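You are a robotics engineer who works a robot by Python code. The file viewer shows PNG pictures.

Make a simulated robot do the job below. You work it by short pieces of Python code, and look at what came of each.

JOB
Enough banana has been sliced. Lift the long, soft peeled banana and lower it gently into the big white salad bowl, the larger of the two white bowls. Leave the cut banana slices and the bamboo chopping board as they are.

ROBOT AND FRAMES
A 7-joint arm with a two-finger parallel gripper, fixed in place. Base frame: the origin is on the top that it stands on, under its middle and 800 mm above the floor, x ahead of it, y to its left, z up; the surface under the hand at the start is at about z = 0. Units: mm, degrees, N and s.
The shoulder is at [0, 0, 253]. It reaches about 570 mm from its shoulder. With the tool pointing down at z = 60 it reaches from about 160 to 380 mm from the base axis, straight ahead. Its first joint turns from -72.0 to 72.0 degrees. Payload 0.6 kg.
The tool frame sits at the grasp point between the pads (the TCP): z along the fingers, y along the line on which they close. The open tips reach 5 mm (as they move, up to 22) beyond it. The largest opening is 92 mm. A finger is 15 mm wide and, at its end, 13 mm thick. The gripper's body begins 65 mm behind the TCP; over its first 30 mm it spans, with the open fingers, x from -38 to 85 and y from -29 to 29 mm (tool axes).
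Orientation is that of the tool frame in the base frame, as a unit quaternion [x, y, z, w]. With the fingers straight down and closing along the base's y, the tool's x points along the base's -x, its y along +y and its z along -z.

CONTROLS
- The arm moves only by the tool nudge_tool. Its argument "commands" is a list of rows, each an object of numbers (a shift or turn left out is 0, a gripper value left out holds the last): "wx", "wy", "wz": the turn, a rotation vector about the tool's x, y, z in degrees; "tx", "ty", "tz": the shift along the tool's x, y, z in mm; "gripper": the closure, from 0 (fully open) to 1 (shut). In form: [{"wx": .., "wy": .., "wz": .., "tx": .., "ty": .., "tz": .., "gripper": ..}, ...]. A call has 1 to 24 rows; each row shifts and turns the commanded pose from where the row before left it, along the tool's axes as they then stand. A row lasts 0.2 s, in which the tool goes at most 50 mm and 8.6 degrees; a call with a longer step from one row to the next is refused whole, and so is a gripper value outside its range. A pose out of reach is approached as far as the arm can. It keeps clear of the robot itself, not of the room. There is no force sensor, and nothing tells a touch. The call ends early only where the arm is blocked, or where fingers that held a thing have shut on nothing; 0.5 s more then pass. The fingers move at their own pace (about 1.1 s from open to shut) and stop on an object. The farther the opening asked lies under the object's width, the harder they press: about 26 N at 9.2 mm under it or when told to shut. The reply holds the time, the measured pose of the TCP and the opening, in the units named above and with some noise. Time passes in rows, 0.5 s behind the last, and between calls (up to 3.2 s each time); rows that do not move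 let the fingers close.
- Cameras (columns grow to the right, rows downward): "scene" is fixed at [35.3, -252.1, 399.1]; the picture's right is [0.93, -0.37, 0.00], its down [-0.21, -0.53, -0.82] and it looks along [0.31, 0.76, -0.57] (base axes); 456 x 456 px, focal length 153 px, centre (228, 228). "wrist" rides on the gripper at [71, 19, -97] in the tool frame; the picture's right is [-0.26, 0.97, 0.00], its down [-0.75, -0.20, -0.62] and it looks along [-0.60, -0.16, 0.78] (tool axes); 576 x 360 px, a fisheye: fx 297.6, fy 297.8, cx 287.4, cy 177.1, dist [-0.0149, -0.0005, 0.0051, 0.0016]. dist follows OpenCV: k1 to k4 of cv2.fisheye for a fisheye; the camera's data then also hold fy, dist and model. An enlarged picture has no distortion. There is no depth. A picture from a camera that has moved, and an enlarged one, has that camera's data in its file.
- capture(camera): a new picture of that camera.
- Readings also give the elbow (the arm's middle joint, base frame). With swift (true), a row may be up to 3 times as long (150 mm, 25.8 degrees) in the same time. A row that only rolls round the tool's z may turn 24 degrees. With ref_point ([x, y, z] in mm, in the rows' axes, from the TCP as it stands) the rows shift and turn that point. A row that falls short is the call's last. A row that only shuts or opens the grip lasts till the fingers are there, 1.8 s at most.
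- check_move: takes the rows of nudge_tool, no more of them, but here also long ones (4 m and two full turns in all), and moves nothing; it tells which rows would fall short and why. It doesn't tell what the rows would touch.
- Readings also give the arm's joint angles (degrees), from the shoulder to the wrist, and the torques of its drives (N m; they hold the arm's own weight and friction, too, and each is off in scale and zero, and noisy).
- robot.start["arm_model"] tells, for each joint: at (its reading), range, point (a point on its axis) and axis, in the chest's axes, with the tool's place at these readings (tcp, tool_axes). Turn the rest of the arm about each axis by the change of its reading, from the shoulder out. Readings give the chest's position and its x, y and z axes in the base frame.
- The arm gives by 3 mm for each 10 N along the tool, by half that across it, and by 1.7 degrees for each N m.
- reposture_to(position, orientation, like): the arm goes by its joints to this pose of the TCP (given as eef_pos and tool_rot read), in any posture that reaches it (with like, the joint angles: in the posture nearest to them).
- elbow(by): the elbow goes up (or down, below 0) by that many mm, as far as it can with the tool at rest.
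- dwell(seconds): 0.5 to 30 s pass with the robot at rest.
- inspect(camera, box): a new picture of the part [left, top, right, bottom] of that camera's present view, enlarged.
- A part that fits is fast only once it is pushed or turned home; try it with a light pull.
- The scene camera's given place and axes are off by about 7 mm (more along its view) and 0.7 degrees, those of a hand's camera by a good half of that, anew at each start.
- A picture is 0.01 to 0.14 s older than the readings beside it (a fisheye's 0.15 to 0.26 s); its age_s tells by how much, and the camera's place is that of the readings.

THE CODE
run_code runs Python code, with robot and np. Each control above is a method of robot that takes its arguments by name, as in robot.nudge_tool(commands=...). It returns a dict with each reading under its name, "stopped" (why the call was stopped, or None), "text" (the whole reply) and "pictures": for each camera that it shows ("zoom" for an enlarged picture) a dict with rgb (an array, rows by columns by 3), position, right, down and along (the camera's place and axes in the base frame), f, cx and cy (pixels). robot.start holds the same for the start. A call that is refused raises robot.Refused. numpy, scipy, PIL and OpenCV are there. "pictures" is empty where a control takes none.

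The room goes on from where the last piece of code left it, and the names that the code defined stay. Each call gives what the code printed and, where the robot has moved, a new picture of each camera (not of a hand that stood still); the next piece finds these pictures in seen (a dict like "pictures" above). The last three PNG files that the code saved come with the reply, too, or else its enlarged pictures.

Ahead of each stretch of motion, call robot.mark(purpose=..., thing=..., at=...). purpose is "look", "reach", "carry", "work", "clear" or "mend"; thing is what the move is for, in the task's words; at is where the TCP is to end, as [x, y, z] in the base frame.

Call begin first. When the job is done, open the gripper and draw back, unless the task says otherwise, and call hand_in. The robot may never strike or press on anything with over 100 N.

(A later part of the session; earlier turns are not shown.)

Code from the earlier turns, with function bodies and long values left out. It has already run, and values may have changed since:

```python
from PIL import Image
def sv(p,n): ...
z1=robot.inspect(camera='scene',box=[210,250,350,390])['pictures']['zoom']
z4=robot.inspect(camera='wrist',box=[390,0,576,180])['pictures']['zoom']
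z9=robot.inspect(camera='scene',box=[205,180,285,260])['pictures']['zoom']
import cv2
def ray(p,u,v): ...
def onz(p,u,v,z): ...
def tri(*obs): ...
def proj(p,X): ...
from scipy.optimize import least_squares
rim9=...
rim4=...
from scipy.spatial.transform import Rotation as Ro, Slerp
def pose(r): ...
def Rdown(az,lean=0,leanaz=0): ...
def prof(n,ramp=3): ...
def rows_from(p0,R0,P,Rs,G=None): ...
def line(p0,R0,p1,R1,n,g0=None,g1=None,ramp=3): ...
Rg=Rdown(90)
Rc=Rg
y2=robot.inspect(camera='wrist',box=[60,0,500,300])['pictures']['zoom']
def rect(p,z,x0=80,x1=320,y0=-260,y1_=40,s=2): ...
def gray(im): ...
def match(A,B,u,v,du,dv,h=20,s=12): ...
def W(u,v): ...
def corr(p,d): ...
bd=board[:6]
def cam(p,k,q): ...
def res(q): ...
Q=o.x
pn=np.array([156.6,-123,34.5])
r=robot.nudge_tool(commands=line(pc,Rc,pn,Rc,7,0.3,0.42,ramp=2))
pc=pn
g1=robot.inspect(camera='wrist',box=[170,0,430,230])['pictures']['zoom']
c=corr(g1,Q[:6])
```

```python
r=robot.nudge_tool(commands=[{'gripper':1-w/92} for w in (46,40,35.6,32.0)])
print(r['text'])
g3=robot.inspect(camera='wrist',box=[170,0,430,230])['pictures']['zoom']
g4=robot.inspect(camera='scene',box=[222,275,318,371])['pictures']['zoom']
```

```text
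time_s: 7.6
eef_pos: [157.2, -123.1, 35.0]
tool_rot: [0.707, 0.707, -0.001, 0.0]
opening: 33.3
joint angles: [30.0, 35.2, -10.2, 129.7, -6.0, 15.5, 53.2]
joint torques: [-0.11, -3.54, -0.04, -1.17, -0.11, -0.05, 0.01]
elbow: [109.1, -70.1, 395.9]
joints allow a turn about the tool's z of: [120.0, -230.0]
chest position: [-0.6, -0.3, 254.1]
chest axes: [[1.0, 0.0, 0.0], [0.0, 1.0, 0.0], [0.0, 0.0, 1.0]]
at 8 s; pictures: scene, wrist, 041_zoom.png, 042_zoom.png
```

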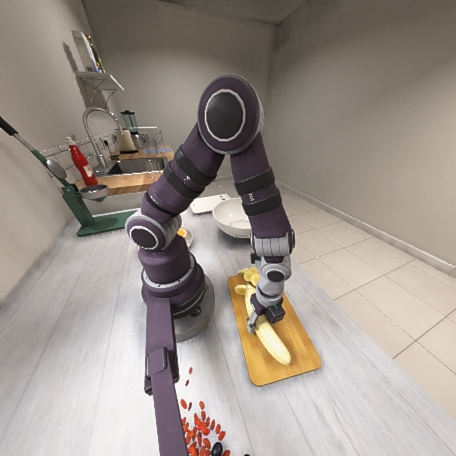

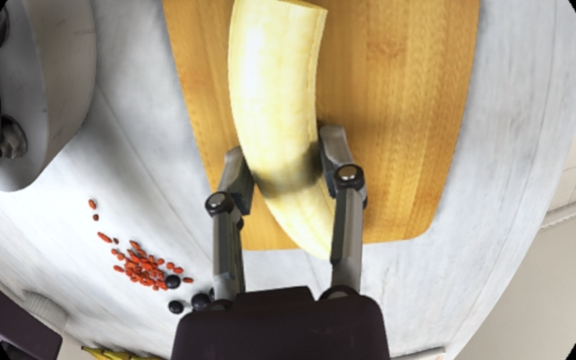

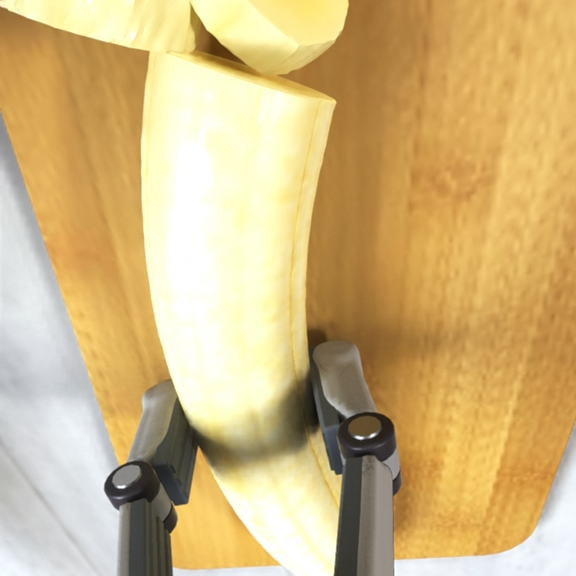

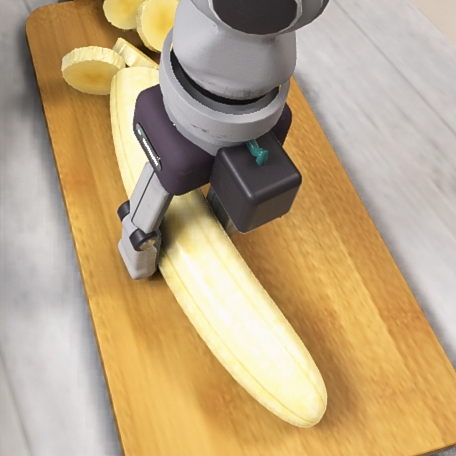

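```python
robot.mark(purpose='carry',thing='peeled banana',at=[290,228,40])
P=[pc+np.array(d) for d in ([0,-1,2],[0,-2.5,5],[0,-4,10],[0.5,-5,17],[1,-5.5,26],[2,-5.5,34],[2.5,-5.5,39])]
r=robot.nudge_tool(commands=rows_from(pc,Rc,P,[Rc]*len(P)));pc=P[-1]
print(r['text'])
g5=robot.inspect(camera='wrist',box=[130,0,470,270])['pictures']['zoom']
g6=robot.inspect(camera='scene',box=[215,260,335,380])['pictures']['zoom']
```

```text
time_s: 9.4
eef_pos: [159.1, -128.3, 74.4]
tool_rot: [0.707, 0.707, -0.001, 0.001]
opening: 33.3
joint angles: [29.6, 24.3, -11.4, 129.2, -5.2, 26.8, 52.3]
joint torques: [-0.35, -4.06, -0.2, -1.66, 0.03, 0.09, 0.03]
elbow: [83.9, -52.0, 413.6]
joints allow a turn about the tool's z of: [120.0, -220.0]
chest position: [-0.6, -0.3, 254.1]
chest axes: [[1.0, 0.0, 0.0], [0.0, 1.0, 0.0], [0.0, 0.0, 1.0]]
at 9 s; pictures: scene, wrist, 045_zoom.png, 046_zoom.png
```

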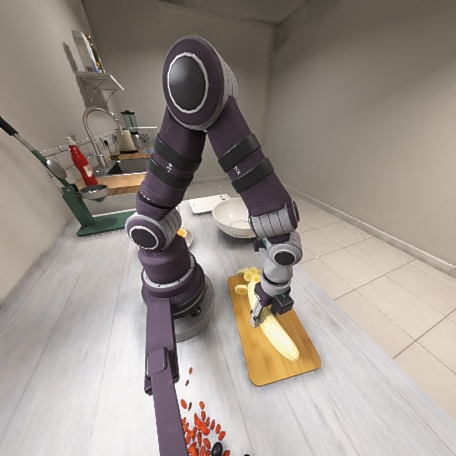

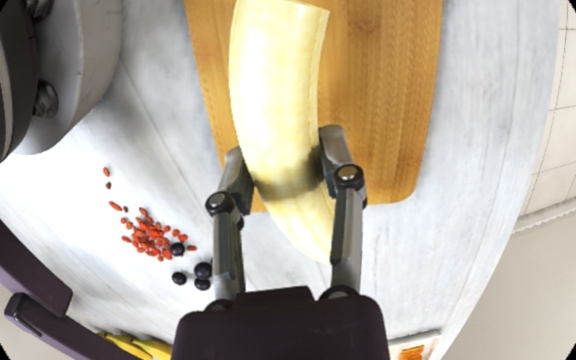

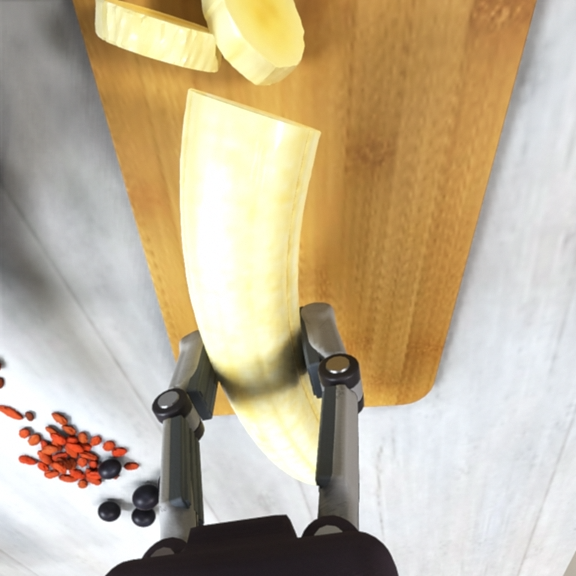

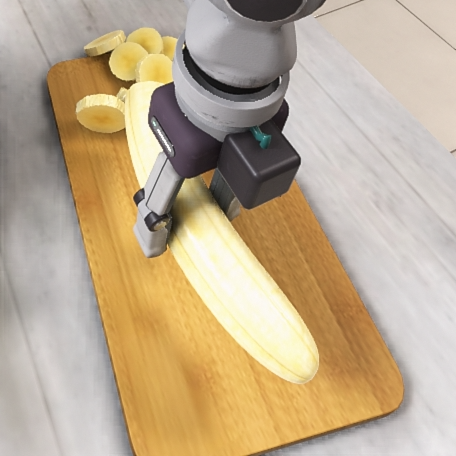

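```python
c9,c4=cam(z9,'s',Q),cam(z4,'w0',Q)
def circfit(obs,q0):
    def rs(q):
        r_=[]
        t=np.linspace(0,2*np.pi,3000);C=np.stack([q[0]+q[3]*np.cos(t),q[1]+q[3]*np.sin(t),0*t+q[2]],1)
        for p,pts in obs:
            uv=proj(p,C)
            for u,v in pts:
                i=np.argmin(((uv[:-1]-[u,v])**2).sum(1));d=uv[i+1]-uv[i];d/=np.linalg.norm(d);e=np.array([u,v])-uv[i]
                r_.append(d[0]*e[1]-d[1]*e[0])
        return r_
    o=least_squares(rs,q0);return o.x.round(1),np.round(o.fun,1)
print(circfit([(c9,rim9),(c4,rim4)],[290,228,100,122]))
ring9=[(139,261),(160,241),(205,230),(250,236),(280,253),(290,268)]
ring4=[(154,458),(165,430),(190,407),(220,397),(243,406),(248,427),(236,457),(210,481),(180,489),(160,478)]
print(circfit([(c9,ring9),(c4,ring4)],[290,228,10,50]))
from scipy.interpolate import CubicSpline
def bez(ctrl,n,ramp=4):
    from math import comb
    ctrl=np.array(ctrl,float);k=len(ctrl)-1;t=np.linspace(0,1,500)
    C=sum(comb(k,i)*(t**i*(1-t)**(k-i))[:,None]*ctrl[i] for i in range(k+1))
    s=np.r_[0,np.cumsum(np.linalg.norm(np.diff(C,axis=0),axis=1))];a=np.clip(prof(n,ramp),0,1)
    return [np.array([np.interp(x*s[-1],s,C[:,j]) for j in range(3)]) for x in a],a
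P,a=bez([pc,pc+[20,0,100],[250,-20,195],[280,140,190],[287,228,165]],22)
Rn=Rdown(128);sl=Slerp([0,1],Ro.concatenate([Rc,Rn]));Rs=[sl(x) for x in a]
print(np.round(P))
rows=rows_from(pc,Rc,P,Rs)
print(robot.check_move(commands=rows)['text'])
```

```text
(array([287.8, 228.5, 103.2, 122.4]), array([-1. , -0.8, -0.9,  0.3,  0.9, -0.3, -0.2, -1.2, -0.7,  2.7, -0.6,
       -0.6,  0.6,  0.5, -1.2, -2.7,  0.1,  4.9,  4. , -0.8, -1.2, -0.6,
        0.6,  2.4,  1.2,  0.8,  0.9, -0.7, -2.7, -3.2]))
(array([289.6, 233.9,  16.5,  59.2]), array([-1.7, -0.6,  0.4,  0.9,  0.5, -0.4,  0.5,  0.8,  0.4,  0.6,  0.9,
       -0. , -0.1,  0.2, -0.1, -1.3]))
[[ 160. -128.   78.]
 [ 162. -128.   88.]
 [ 167. -125.  101.]
 [ 174. -118.  118.]
 [ 184. -105.  135.]
 [ 195.  -89.  149.]
 [ 205.  -70.  160.]
 [ 215.  -49.  168.]
 [ 225.  -28.  174.]
 [ 234.   -5.  178.]
 [ 242.   17.  181.]
 [ 249.   40.  183.]
 [ 256.   63.  183.]
 [ 263.   87.  183.]
 [ 268.  110.  183.]
 [ 273.  134.  181.]
 [ 278.  157.  178.]
 [ 282.  181.  175.]
 [ 284.  200.  172.]
 [ 286.  214.  169.]
 [ 287.  223.  166.]
 [ 287.  228.  165.]]
every row is in reach
at 9 s; pictures: scene, wrist
```

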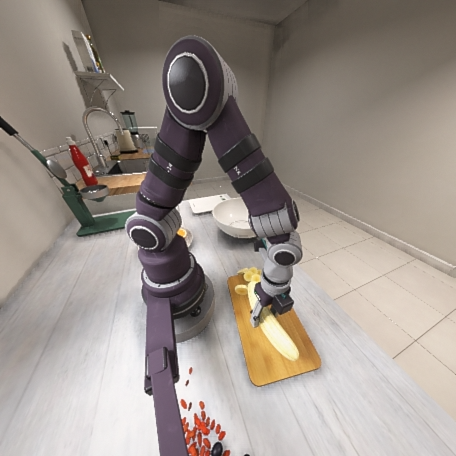

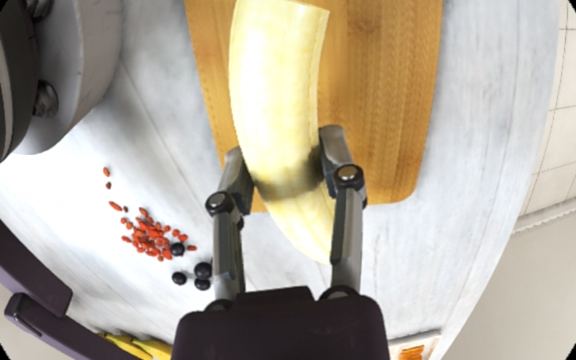

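```python
robot.mark(purpose='carry',thing='peeled banana',at=[282,225,50])
P,a=bez([pc,pc+[20,0,100],[250,-20,195],[278,170,200],[282,225,150]],23)
Rs=[sl(x) for x in a]
r=robot.nudge_tool(commands=rows_from(pc,Rc,P,Rs));pc=P[-1];Rc=Rn
print(r['text'])
b1=robot.inspect(camera='wrist',box=[30,0,546,340])['pictures']['zoom']
b2=robot.inspect(camera='scene',box=[205,170,285,250])['pictures']['zoom']
b3=robot.inspect(camera='wrist',box=[150,0,450,240])['pictures']['zoom']
```

```text
time_s: 14.5
eef_pos: [281.1, 223.8, 151.8]
tool_rot: [0.439, 0.899, 0.001, 0.0]
opening: 33.0
joint angles: [-39.7, 56.5, 3.1, 41.6, 16.8, 81.6, 76.7]
joint torques: [-0.16, -5.9, 0.28, -2.37, -0.05, -0.08, 0.02]
elbow: [130.6, 108.2, 339.2]
joints allow a turn about the tool's z of: [120.0, -300.0]
chest position: [-0.6, -0.3, 254.1]
chest axes: [[1.0, 0.0, 0.0], [0.0, 1.0, 0.0], [0.0, 0.0, 1.0]]
at 15 s; pictures: scene, wrist, 051_zoom.png, 052_zoom.png, 053_zoom.png
```

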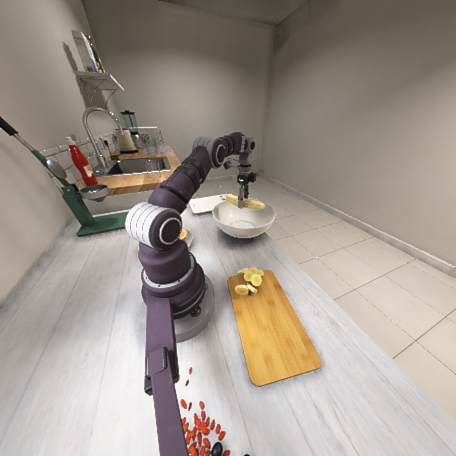

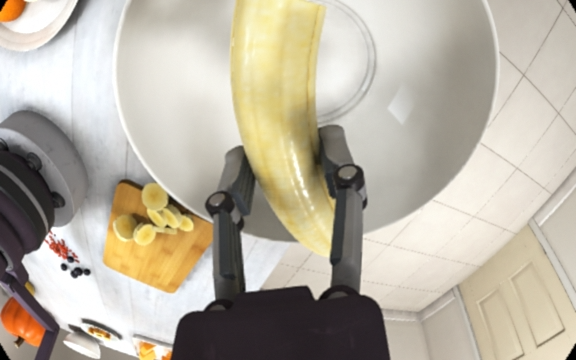

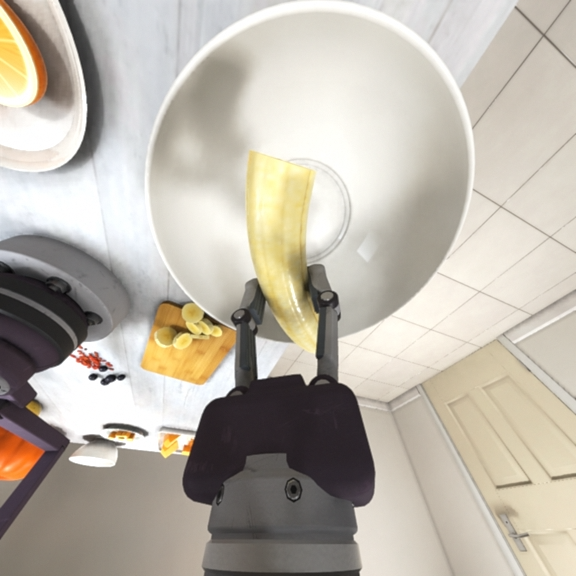

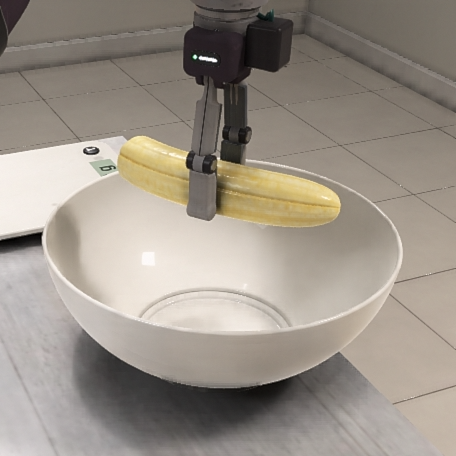

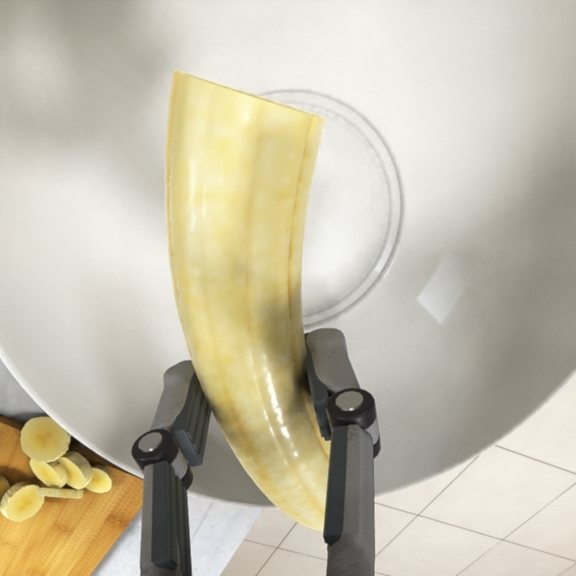

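```python
cb1,cb3,cb2=corr(b1,Q[:6]),corr(b3,Q[:6]),corr(b2,Q[6:12])
ft=onz(cb1,101,442,0);o_,d1=ray(cb1,68,459);_,d2=ray(cb1,117,463)
print('other bowl',ft.round(),np.linalg.norm(ft-o_)*np.linalg.norm(d1-d2))
rimb=[(146,190),(157,122),(190,62),(240,21),(310,1),(380,13),(435,52),(467,110),(474,170),(460,232),(425,287),(380,321),(200,308),(163,258)]
print(circfit([(c9,rim9),(c4,rim4),(cb1,rimb)],[290,228,100,122]))
ringb=[(262,94),(295,89),(335,99),(375,130),(398,175),(403,215),(392,262),(365,296),(330,318),(305,324)]
print(circfit([(c9,ring9),(c4,ring4),(cb3,ringb)],[290,228,10,50]))
cen=circfit([(c9,rim9),(c4,rim4),(cb1,rimb)],[290,228,100,122])[0]
# outer profile = min radius over silhouette rays at each height
sil=[(46,205),(55,232),(70,258),(90,281),(115,301),(145,316),(170,324),(400,212),(390,240),(372,268),(350,289),(320,308),(290,320)]
for z in (10,15,20,25,30,35,40,50,60,70,80,90):
    rr=[np.hypot(*(onz(c9,u,v,z)[:2]-cen[:2])) for u,v in sil];print(z,round(min(rr[:7]),1),round(min(rr[7:]),1))
pm2,Rm2=pose(r)
print('tip',tri((cb2,340,207),(cb3,335,525)))
b4=robot.inspect(camera='wrist',box=[50,310,130,360])['pictures']['zoom']
b5=robot.inspect(camera='scene',box=[220,178,272,230])['pictures']['zoom']
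# overlay the banana as gripped (rigid)
cl=np.array([[174.5,-53.8],[167.5,-67.7],[160.9,-86.6],[156.3,-115.2],[156.5,-130],[158,-150],[162.5,-172],[167,-188]])
rad=[16.8,17.2,17.3,17.4,17.5,17.4,16.5,13.5]
pg=np.array([157.2,-123.1,35]);
def ban(pm_,Rm_): return [pm_+Rm_.apply(Rg.inv().apply(np.r_[c_,26.5]-pg)) for c_ in cl]
ims=[]
for cc in (corr(b5,Q[6:12]),cb3):
    im=np.ascontiguousarray(cc['rgb']).astype('uint8').copy()
    for X,rd in zip(ban(pm2,Rm2),rad):
        d=X-cc['position'];d/=np.linalg.norm(d);e1=np.cross(d,[0,0,1.]);e1/=np.linalg.norm(e1);e2=np.cross(d,e1)
        t=np.linspace(0,6.283,40);uv=proj(cc,X+rd*(np.cos(t)[:,None]*e1+np.sin(t)[:,None]*e2))
        cv2.polylines(im,[uv.round().astype('int32')],True,(255,0,0),1)
    ims.append(cv2.resize(im,(700,700)))
Image.fromarray(np.hstack(ims)).save('ov.png');sv(b4,'other.png')
print(np.round(ban(pm2,Rm2),1),[round(float(np.hypot(*(X[:2]-cen[:2]))),1) for X in ban(pm2,Rm2)])
```

```text
other bowl [ -74. -864.    0.] 156.41835599167666
(array([291.9, 235.4,  98. , 124.3]), array([-0.5,  0.2,  0.2,  1.3,  1.9,  0.5,  0.6, -0.8, -1.1,  1.6, -1.9,
       -1.9, -0.6, -0.6, -2. , -3.1,  2.8,  7.8,  6.9,  1.7,  0.4,  0.1,
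       -0.9, -0.4, -1.4, -1.2, -0.5, -1.4, -2.6, -1.5, -1.1, -1.4,  0.2,
        0.5, -0. , -0. ,  1. ,  0.9,  0.3,  0. , -0.2, -1.8, -0.1, -1.2]))
(array([291.2, 236.8,  13.6,  59.4]), array([-1.1,  0.2,  1.2,  1.7,  1.2,  0. ,  1.4,  1.7,  1.1,  0.9,  0.6,
       -0.7, -0.7, -0.1, -0. , -0.5, -0.1,  0.7, -0.6, -1.3, -1. ,  0.8,
        2.7,  0.6, -1.2, -3.4]))
10 66.5 71.9
15 72.0 75.7
20 77.7 79.9
25 83.5 84.4
30 89.3 89.1
35 95.2 94.0
40 100.8 99.1
50 108.4 108.3
60 114.3 114.8
70 118.9 119.4
80 122.1 121.7
90 123.4 123.2
tip (array([339.3, 168. , 139.8]), [0.3, 0.3])
[[252.1 289.1 143.4]
 [255.2 273.8 143.4]
 [261.6 254.9 143.3]
 [275.5 229.5 143.3]
 [284.8 217.9 143.3]
 [298.3 203.1 143.3]
 [315.4 188.5 143.3]
 [328.7 178.7 143.3]] [66.8, 53.2, 36.0, 17.4, 18.8, 32.9, 52.4, 67.7]
at 15 s; pictures: ov.png, other.png
```

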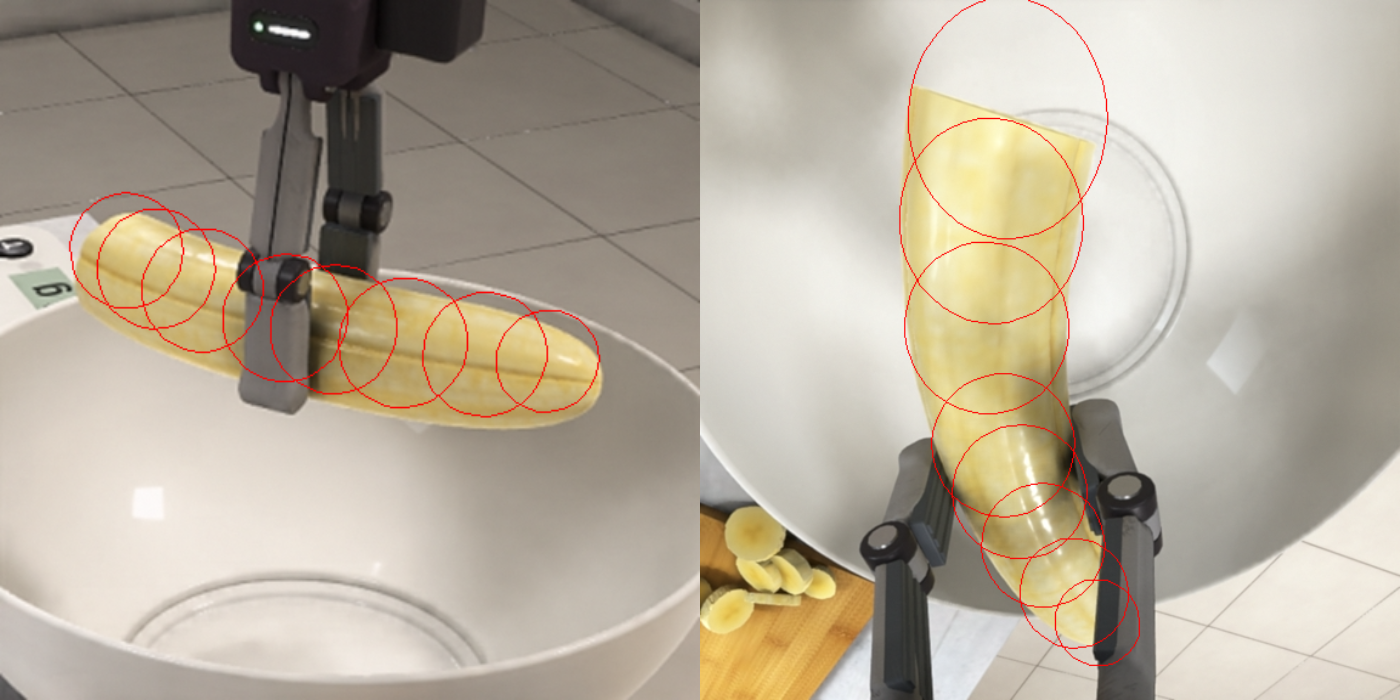

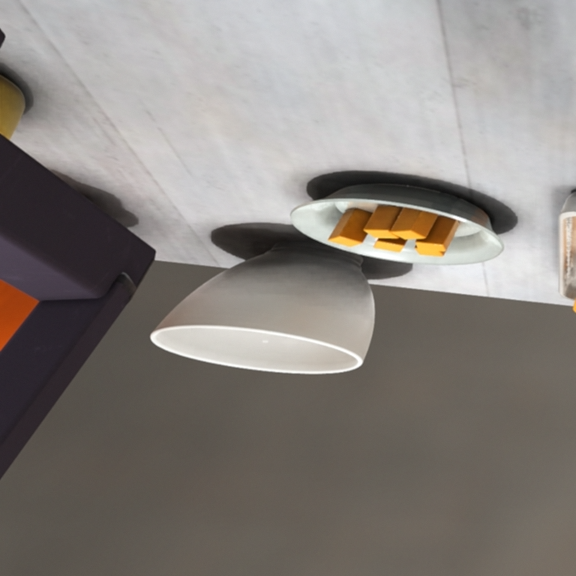

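```python
robot.mark(purpose='carry',thing='peeled banana',at=[283,231.5,40])
pc=np.array([281.5,224.3,151.])
pn=np.array([283,231.5,44.])
dz=np.array([5,10,14,15,15,13,10,8,6,4,3,2,2.]);s=np.cumsum(dz)/dz.sum()
P=[pc+(pn-pc)*np.array([min(1,x*1.3),min(1,x*1.3),x]) for x in s]
r=robot.nudge_tool(commands=rows_from(pc,Rc,P,[Rc]*len(P)));pc=pn
print(r['text'])
d1=robot.inspect(camera='wrist',box=[150,0,450,240])['pictures']['zoom']
d2=robot.inspect(camera='scene',box=[205,180,285,260])['pictures']['zoom']
d3=robot.inspect(camera='wrist',box=[30,0,546,340])['pictures']['zoom']
```

```text
time_s: 17.5
eef_pos: [283.3, 232.8, 43.9]
tool_rot: [0.439, 0.899, 0.001, -0.001]
opening: 33.3
joint angles: [-38.5, 72.2, 8.0, 43.5, 16.8, 63.4, 77.9]
joint torques: [0.07, -6.36, 0.67, -2.03, -0.07, -0.12, -0.03]
elbow: [143.6, 119.1, 290.1]
joints allow a turn about the tool's z of: [120.0, -300.0]
chest position: [-0.6, -0.3, 254.1]
chest axes: [[1.0, 0.0, 0.0], [0.0, 1.0, 0.0], [0.0, 0.0, 1.0]]
at 18 s; pictures: scene, wrist, 058_zoom.png, 059_zoom.png, 060_zoom.png
```

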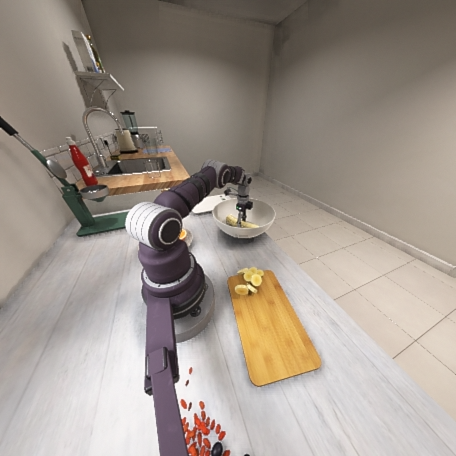

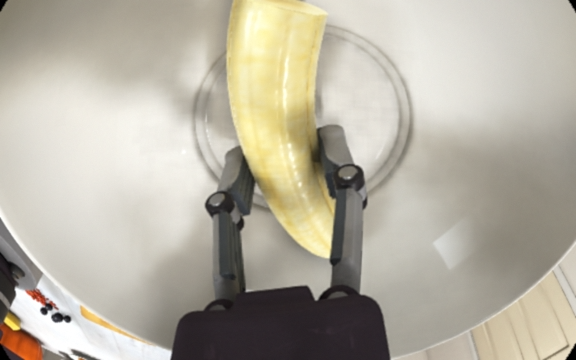

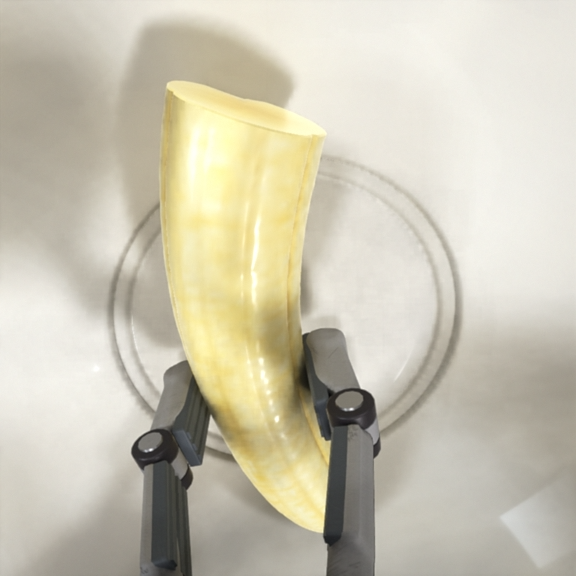

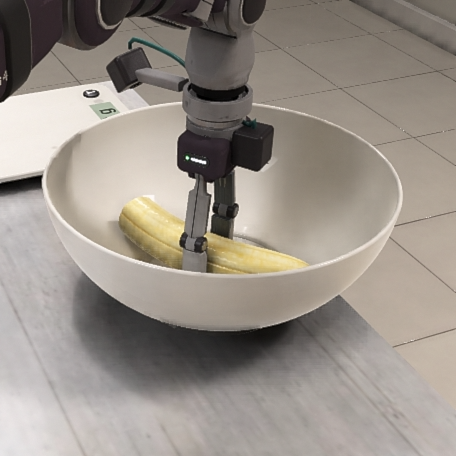

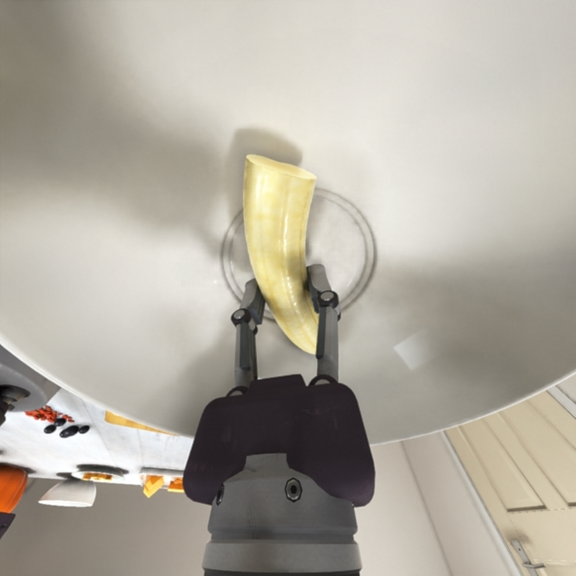

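```python
cd1=corr(d1,Q[:6])
ringd=[(322,156),(370,168),(415,200),(447,248),(461,310),(452,365),(425,408),(385,440),(158,204),(128,243),(111,295),(114,355),(135,402)]
print(circfit([(c9,ring9),(c4,ring4),(cb3,ringb),(cd1,ringd)],[290,228,10,50]))
print(circfit([(cb3,ringb),(cd1,ringd)],[290,228,10,50]))
inb=[(300,103),(335,113),(368,140),(387,180),(391,215),(381,256),(355,288),(325,306)]
ind=[(320,178),(365,190),(403,220),(430,262),(440,310),(432,358),(408,395),(160,235),(139,270),(131,310),(138,360),(155,392)]
print(circfit([(cb3,inb),(cd1,ind)],[290,228,10,50]))
```

```text
(array([290.8, 236.4,  14. ,  59.4]), array([-1.4,  0. ,  1.1,  1.7,  1.2,  0.1,  1.3,  1.5,  0.8,  0.7,  0.4,
       -0.7, -0.6,  0. ,  0.1, -0.5,  0.1,  1.2,  0.3, -0.2,  0. ,  1.6,
        3.2,  0.8, -1.4, -3.8, -0.2,  1.7, -0.7, -3.5, -2.4,  1.2,  1.9,
        0.5,  1.2,  0.2, -1.5, -1.1,  0.9]))
(array([290.6, 236.9,  14.8,  59. ]), array([-0.1,  1. ,  0.1, -0.3,  0.2,  1.8,  3.5,  1.3, -0.9, -3.2, -0.1,
        1.7, -0.7, -3.6, -2.4,  1.1,  1.8,  0.5,  1.3,  0.3, -1.4, -1. ,
        0.9]))
(array([291.1, 237. ,   9.7,  53.4]), array([ 2. ,  2. ,  1.9,  1.4,  2.4,  3.1,  0.4, -1.9, -1.8,  0.5, -1.9,
       -2.7, -1.7,  0.6, -0.1,  0.3,  0.7, -0.5, -0.3, -0.2]))
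at 18 s; pictures: none, as the robot has not moved
```

```python
P=[pc+[0,0,-d] for d in (2,4,5.2)]
r=robot.nudge_tool(commands=rows_from(pc,Rc,P,[Rc]*3));pc=P[-1]
print(r['text'])
e0=robot.inspect(camera='wrist',box=[150,0,450,240])['pictures']['zoom']
robot.mark(purpose='clear',thing='peeled banana',at=[268,218,190])
r=robot.nudge_tool(commands=[{'gripper':1-w/92} for w in (36,41,49,60)])
print(r['text'])
e1=robot.inspect(camera='wrist',box=[150,0,450,240])['pictures']['zoom']
e2=robot.inspect(camera='scene',box=[205,180,285,260])['pictures']['zoom']
```

```text
time_s: 18.6
eef_pos: [284.3, 234.3, 40.0]
tool_rot: [0.439, 0.899, 0.002, 0.0]
opening: 33.3
joint angles: [-38.5, 73.1, 8.0, 43.1, 16.7, 62.9, 77.9]
joint torques: [-0.34, -5.16, 0.15, -2.22, -0.14, -0.19, 0.02]
elbow: [146.4, 121.6, 285.3]
joints allow a turn about the tool's z of: [120.0, -300.0]
chest position: [-0.6, -0.3, 254.1]
chest axes: [[1.0, 0.0, 0.0], [0.0, 1.0, 0.0], [0.0, 0.0, 1.0]]
time_s: 19.9
eef_pos: [283.9, 233.5, 37.7]
tool_rot: [0.439, 0.899, 0.002, 0.0]
opening: 59.9
joint angles: [-38.5, 73.3, 8.1, 43.0, 16.6, 62.7, 77.9]
joint torques: [-0.08, -5.97, 0.21, -2.22, -0.04, 0.0, 0.0]
elbow: [142.7, 118.3, 284.4]
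joints allow a turn about the tool's z of: [120.0, -300.0]
chest position: [-0.6, -0.3, 254.1]
chest axes: [[1.0, 0.0, 0.0], [0.0, 1.0, 0.0], [0.0, 0.0, 1.0]]
at 20 s; pictures: scene, wrist, 063_zoom.png, 065_zoom.png, 066_zoom.png
```

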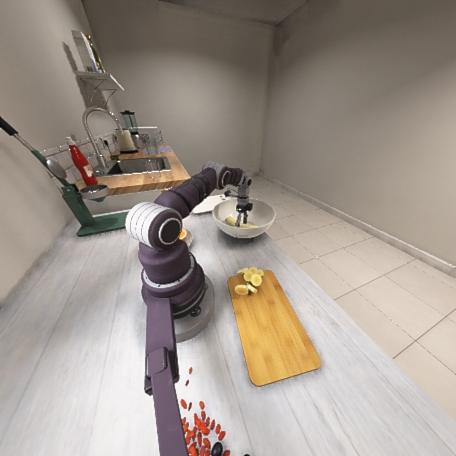

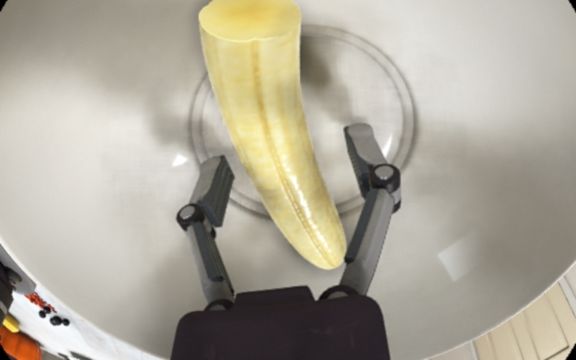

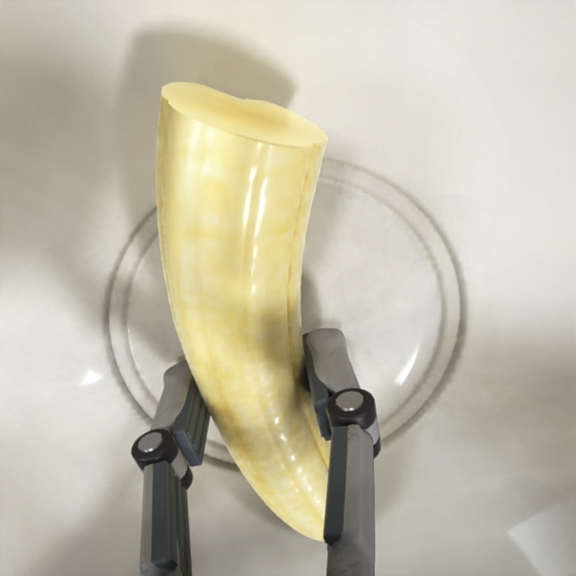

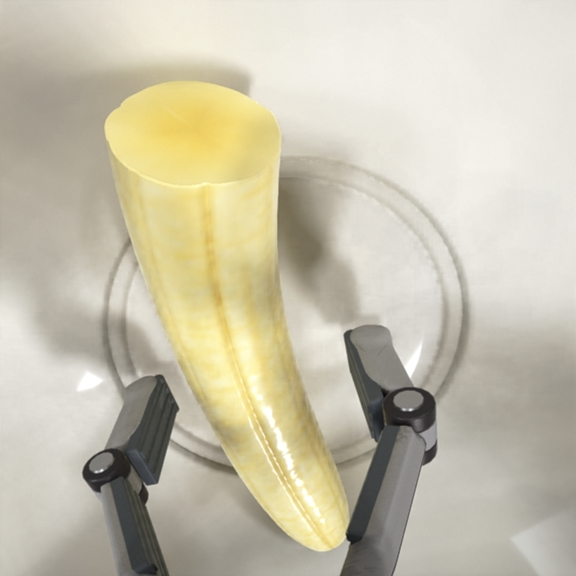

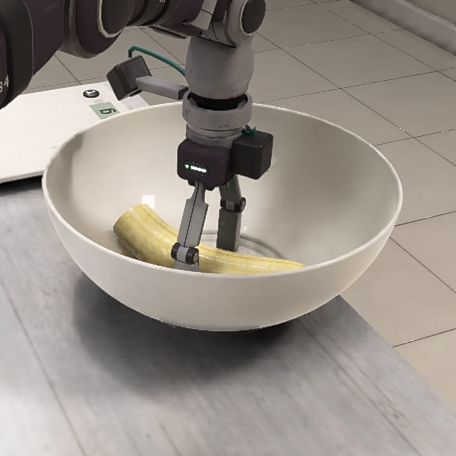

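```python
P,a=bez([pc,pc+[0,0,70],pc+[0,0,110],[268,218,190]],10,ramp=3)
G=[max(0,(1-60/92)*(1-(i+1)/6)) for i in range(10)]
r=robot.nudge_tool(commands=rows_from(pc,Rc,P,[Rc]*10,G));pc=P[-1]
print(r['text'])
h1=robot.inspect(camera='wrist',box=[30,0,546,340])['pictures']['zoom']
h2=robot.inspect(camera='scene',box=[205,180,285,260])['pictures']['zoom']
h3=robot.inspect(camera='scene',box=[210,250,350,390])['pictures']['zoom']
sv(h1,'end_wrist.png')
Image.fromarray(np.vstack([np.hstack([z9['rgb'],h2['rgb']]),np.hstack([z1['rgb'],h3['rgb']])]).astype('uint8')).save('cmp.png')
```

```text
time_s: 22.4
eef_pos: [269.5, 220.4, 189.2]
tool_rot: [0.439, 0.899, 0.001, 0.0]
opening: 91.9
joint angles: [-41.1, 49.1, 1.5, 43.9, 19.0, 86.9, 75.1]
joint torques: [0.09, -5.91, -0.35, -2.13, -0.06, 0.09, -0.03]
elbow: [118.9, 105.0, 361.3]
joints allow a turn about the tool's z of: [130.0, -310.0]
chest position: [-0.6, -0.3, 254.1]
chest axes: [[1.0, 0.0, 0.0], [0.0, 1.0, 0.0], [0.0, 0.0, 1.0]]
at 22 s; pictures: scene, wrist, end_wrist.png, cmp.png
```

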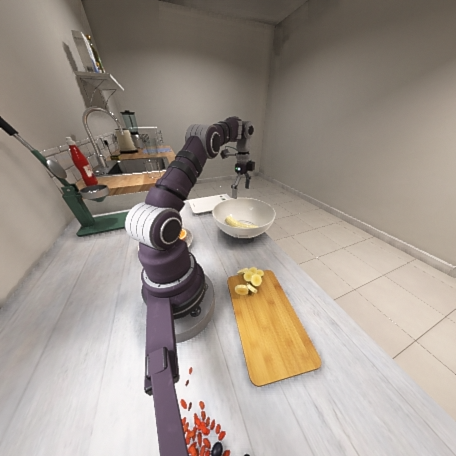

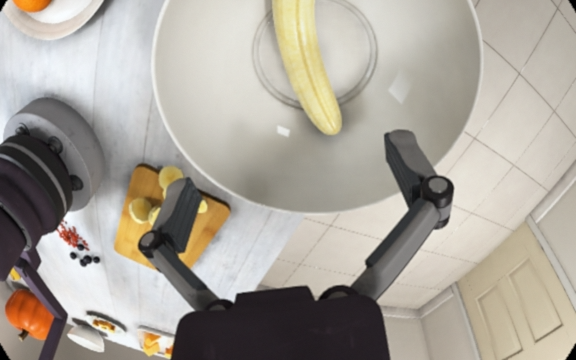

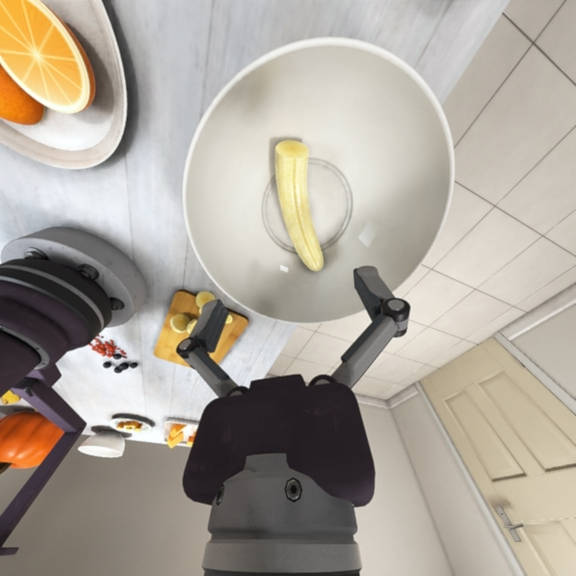

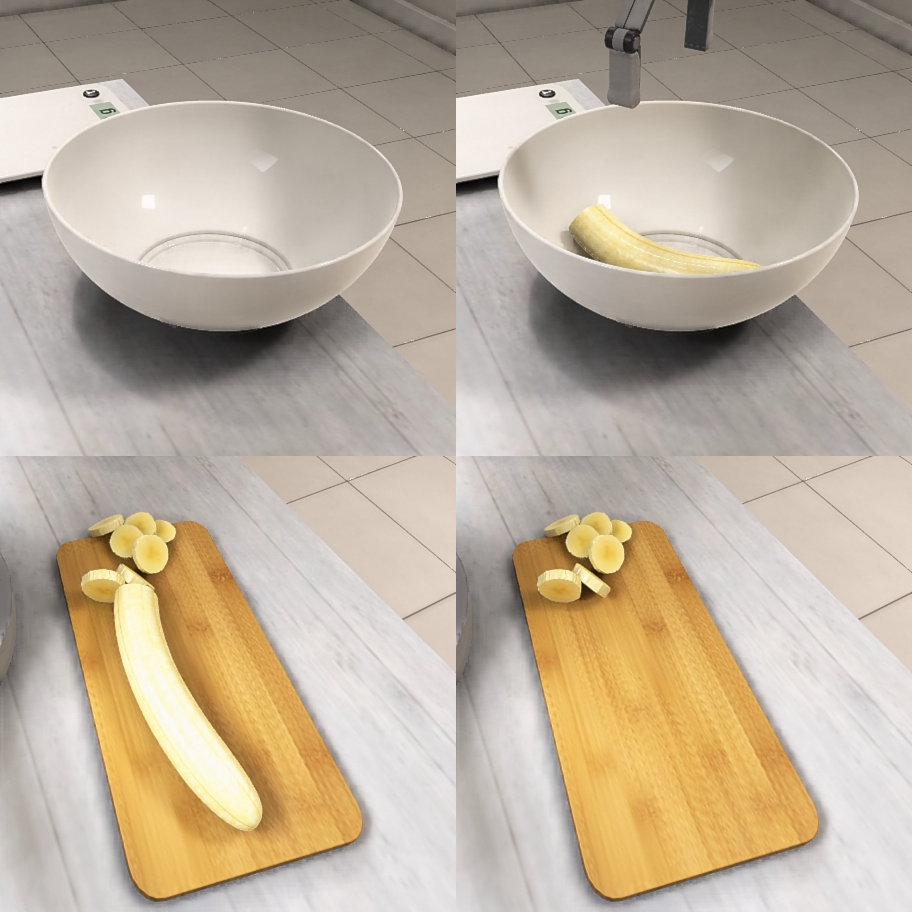

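Request:
hand_in()

```text
Handed in.
```

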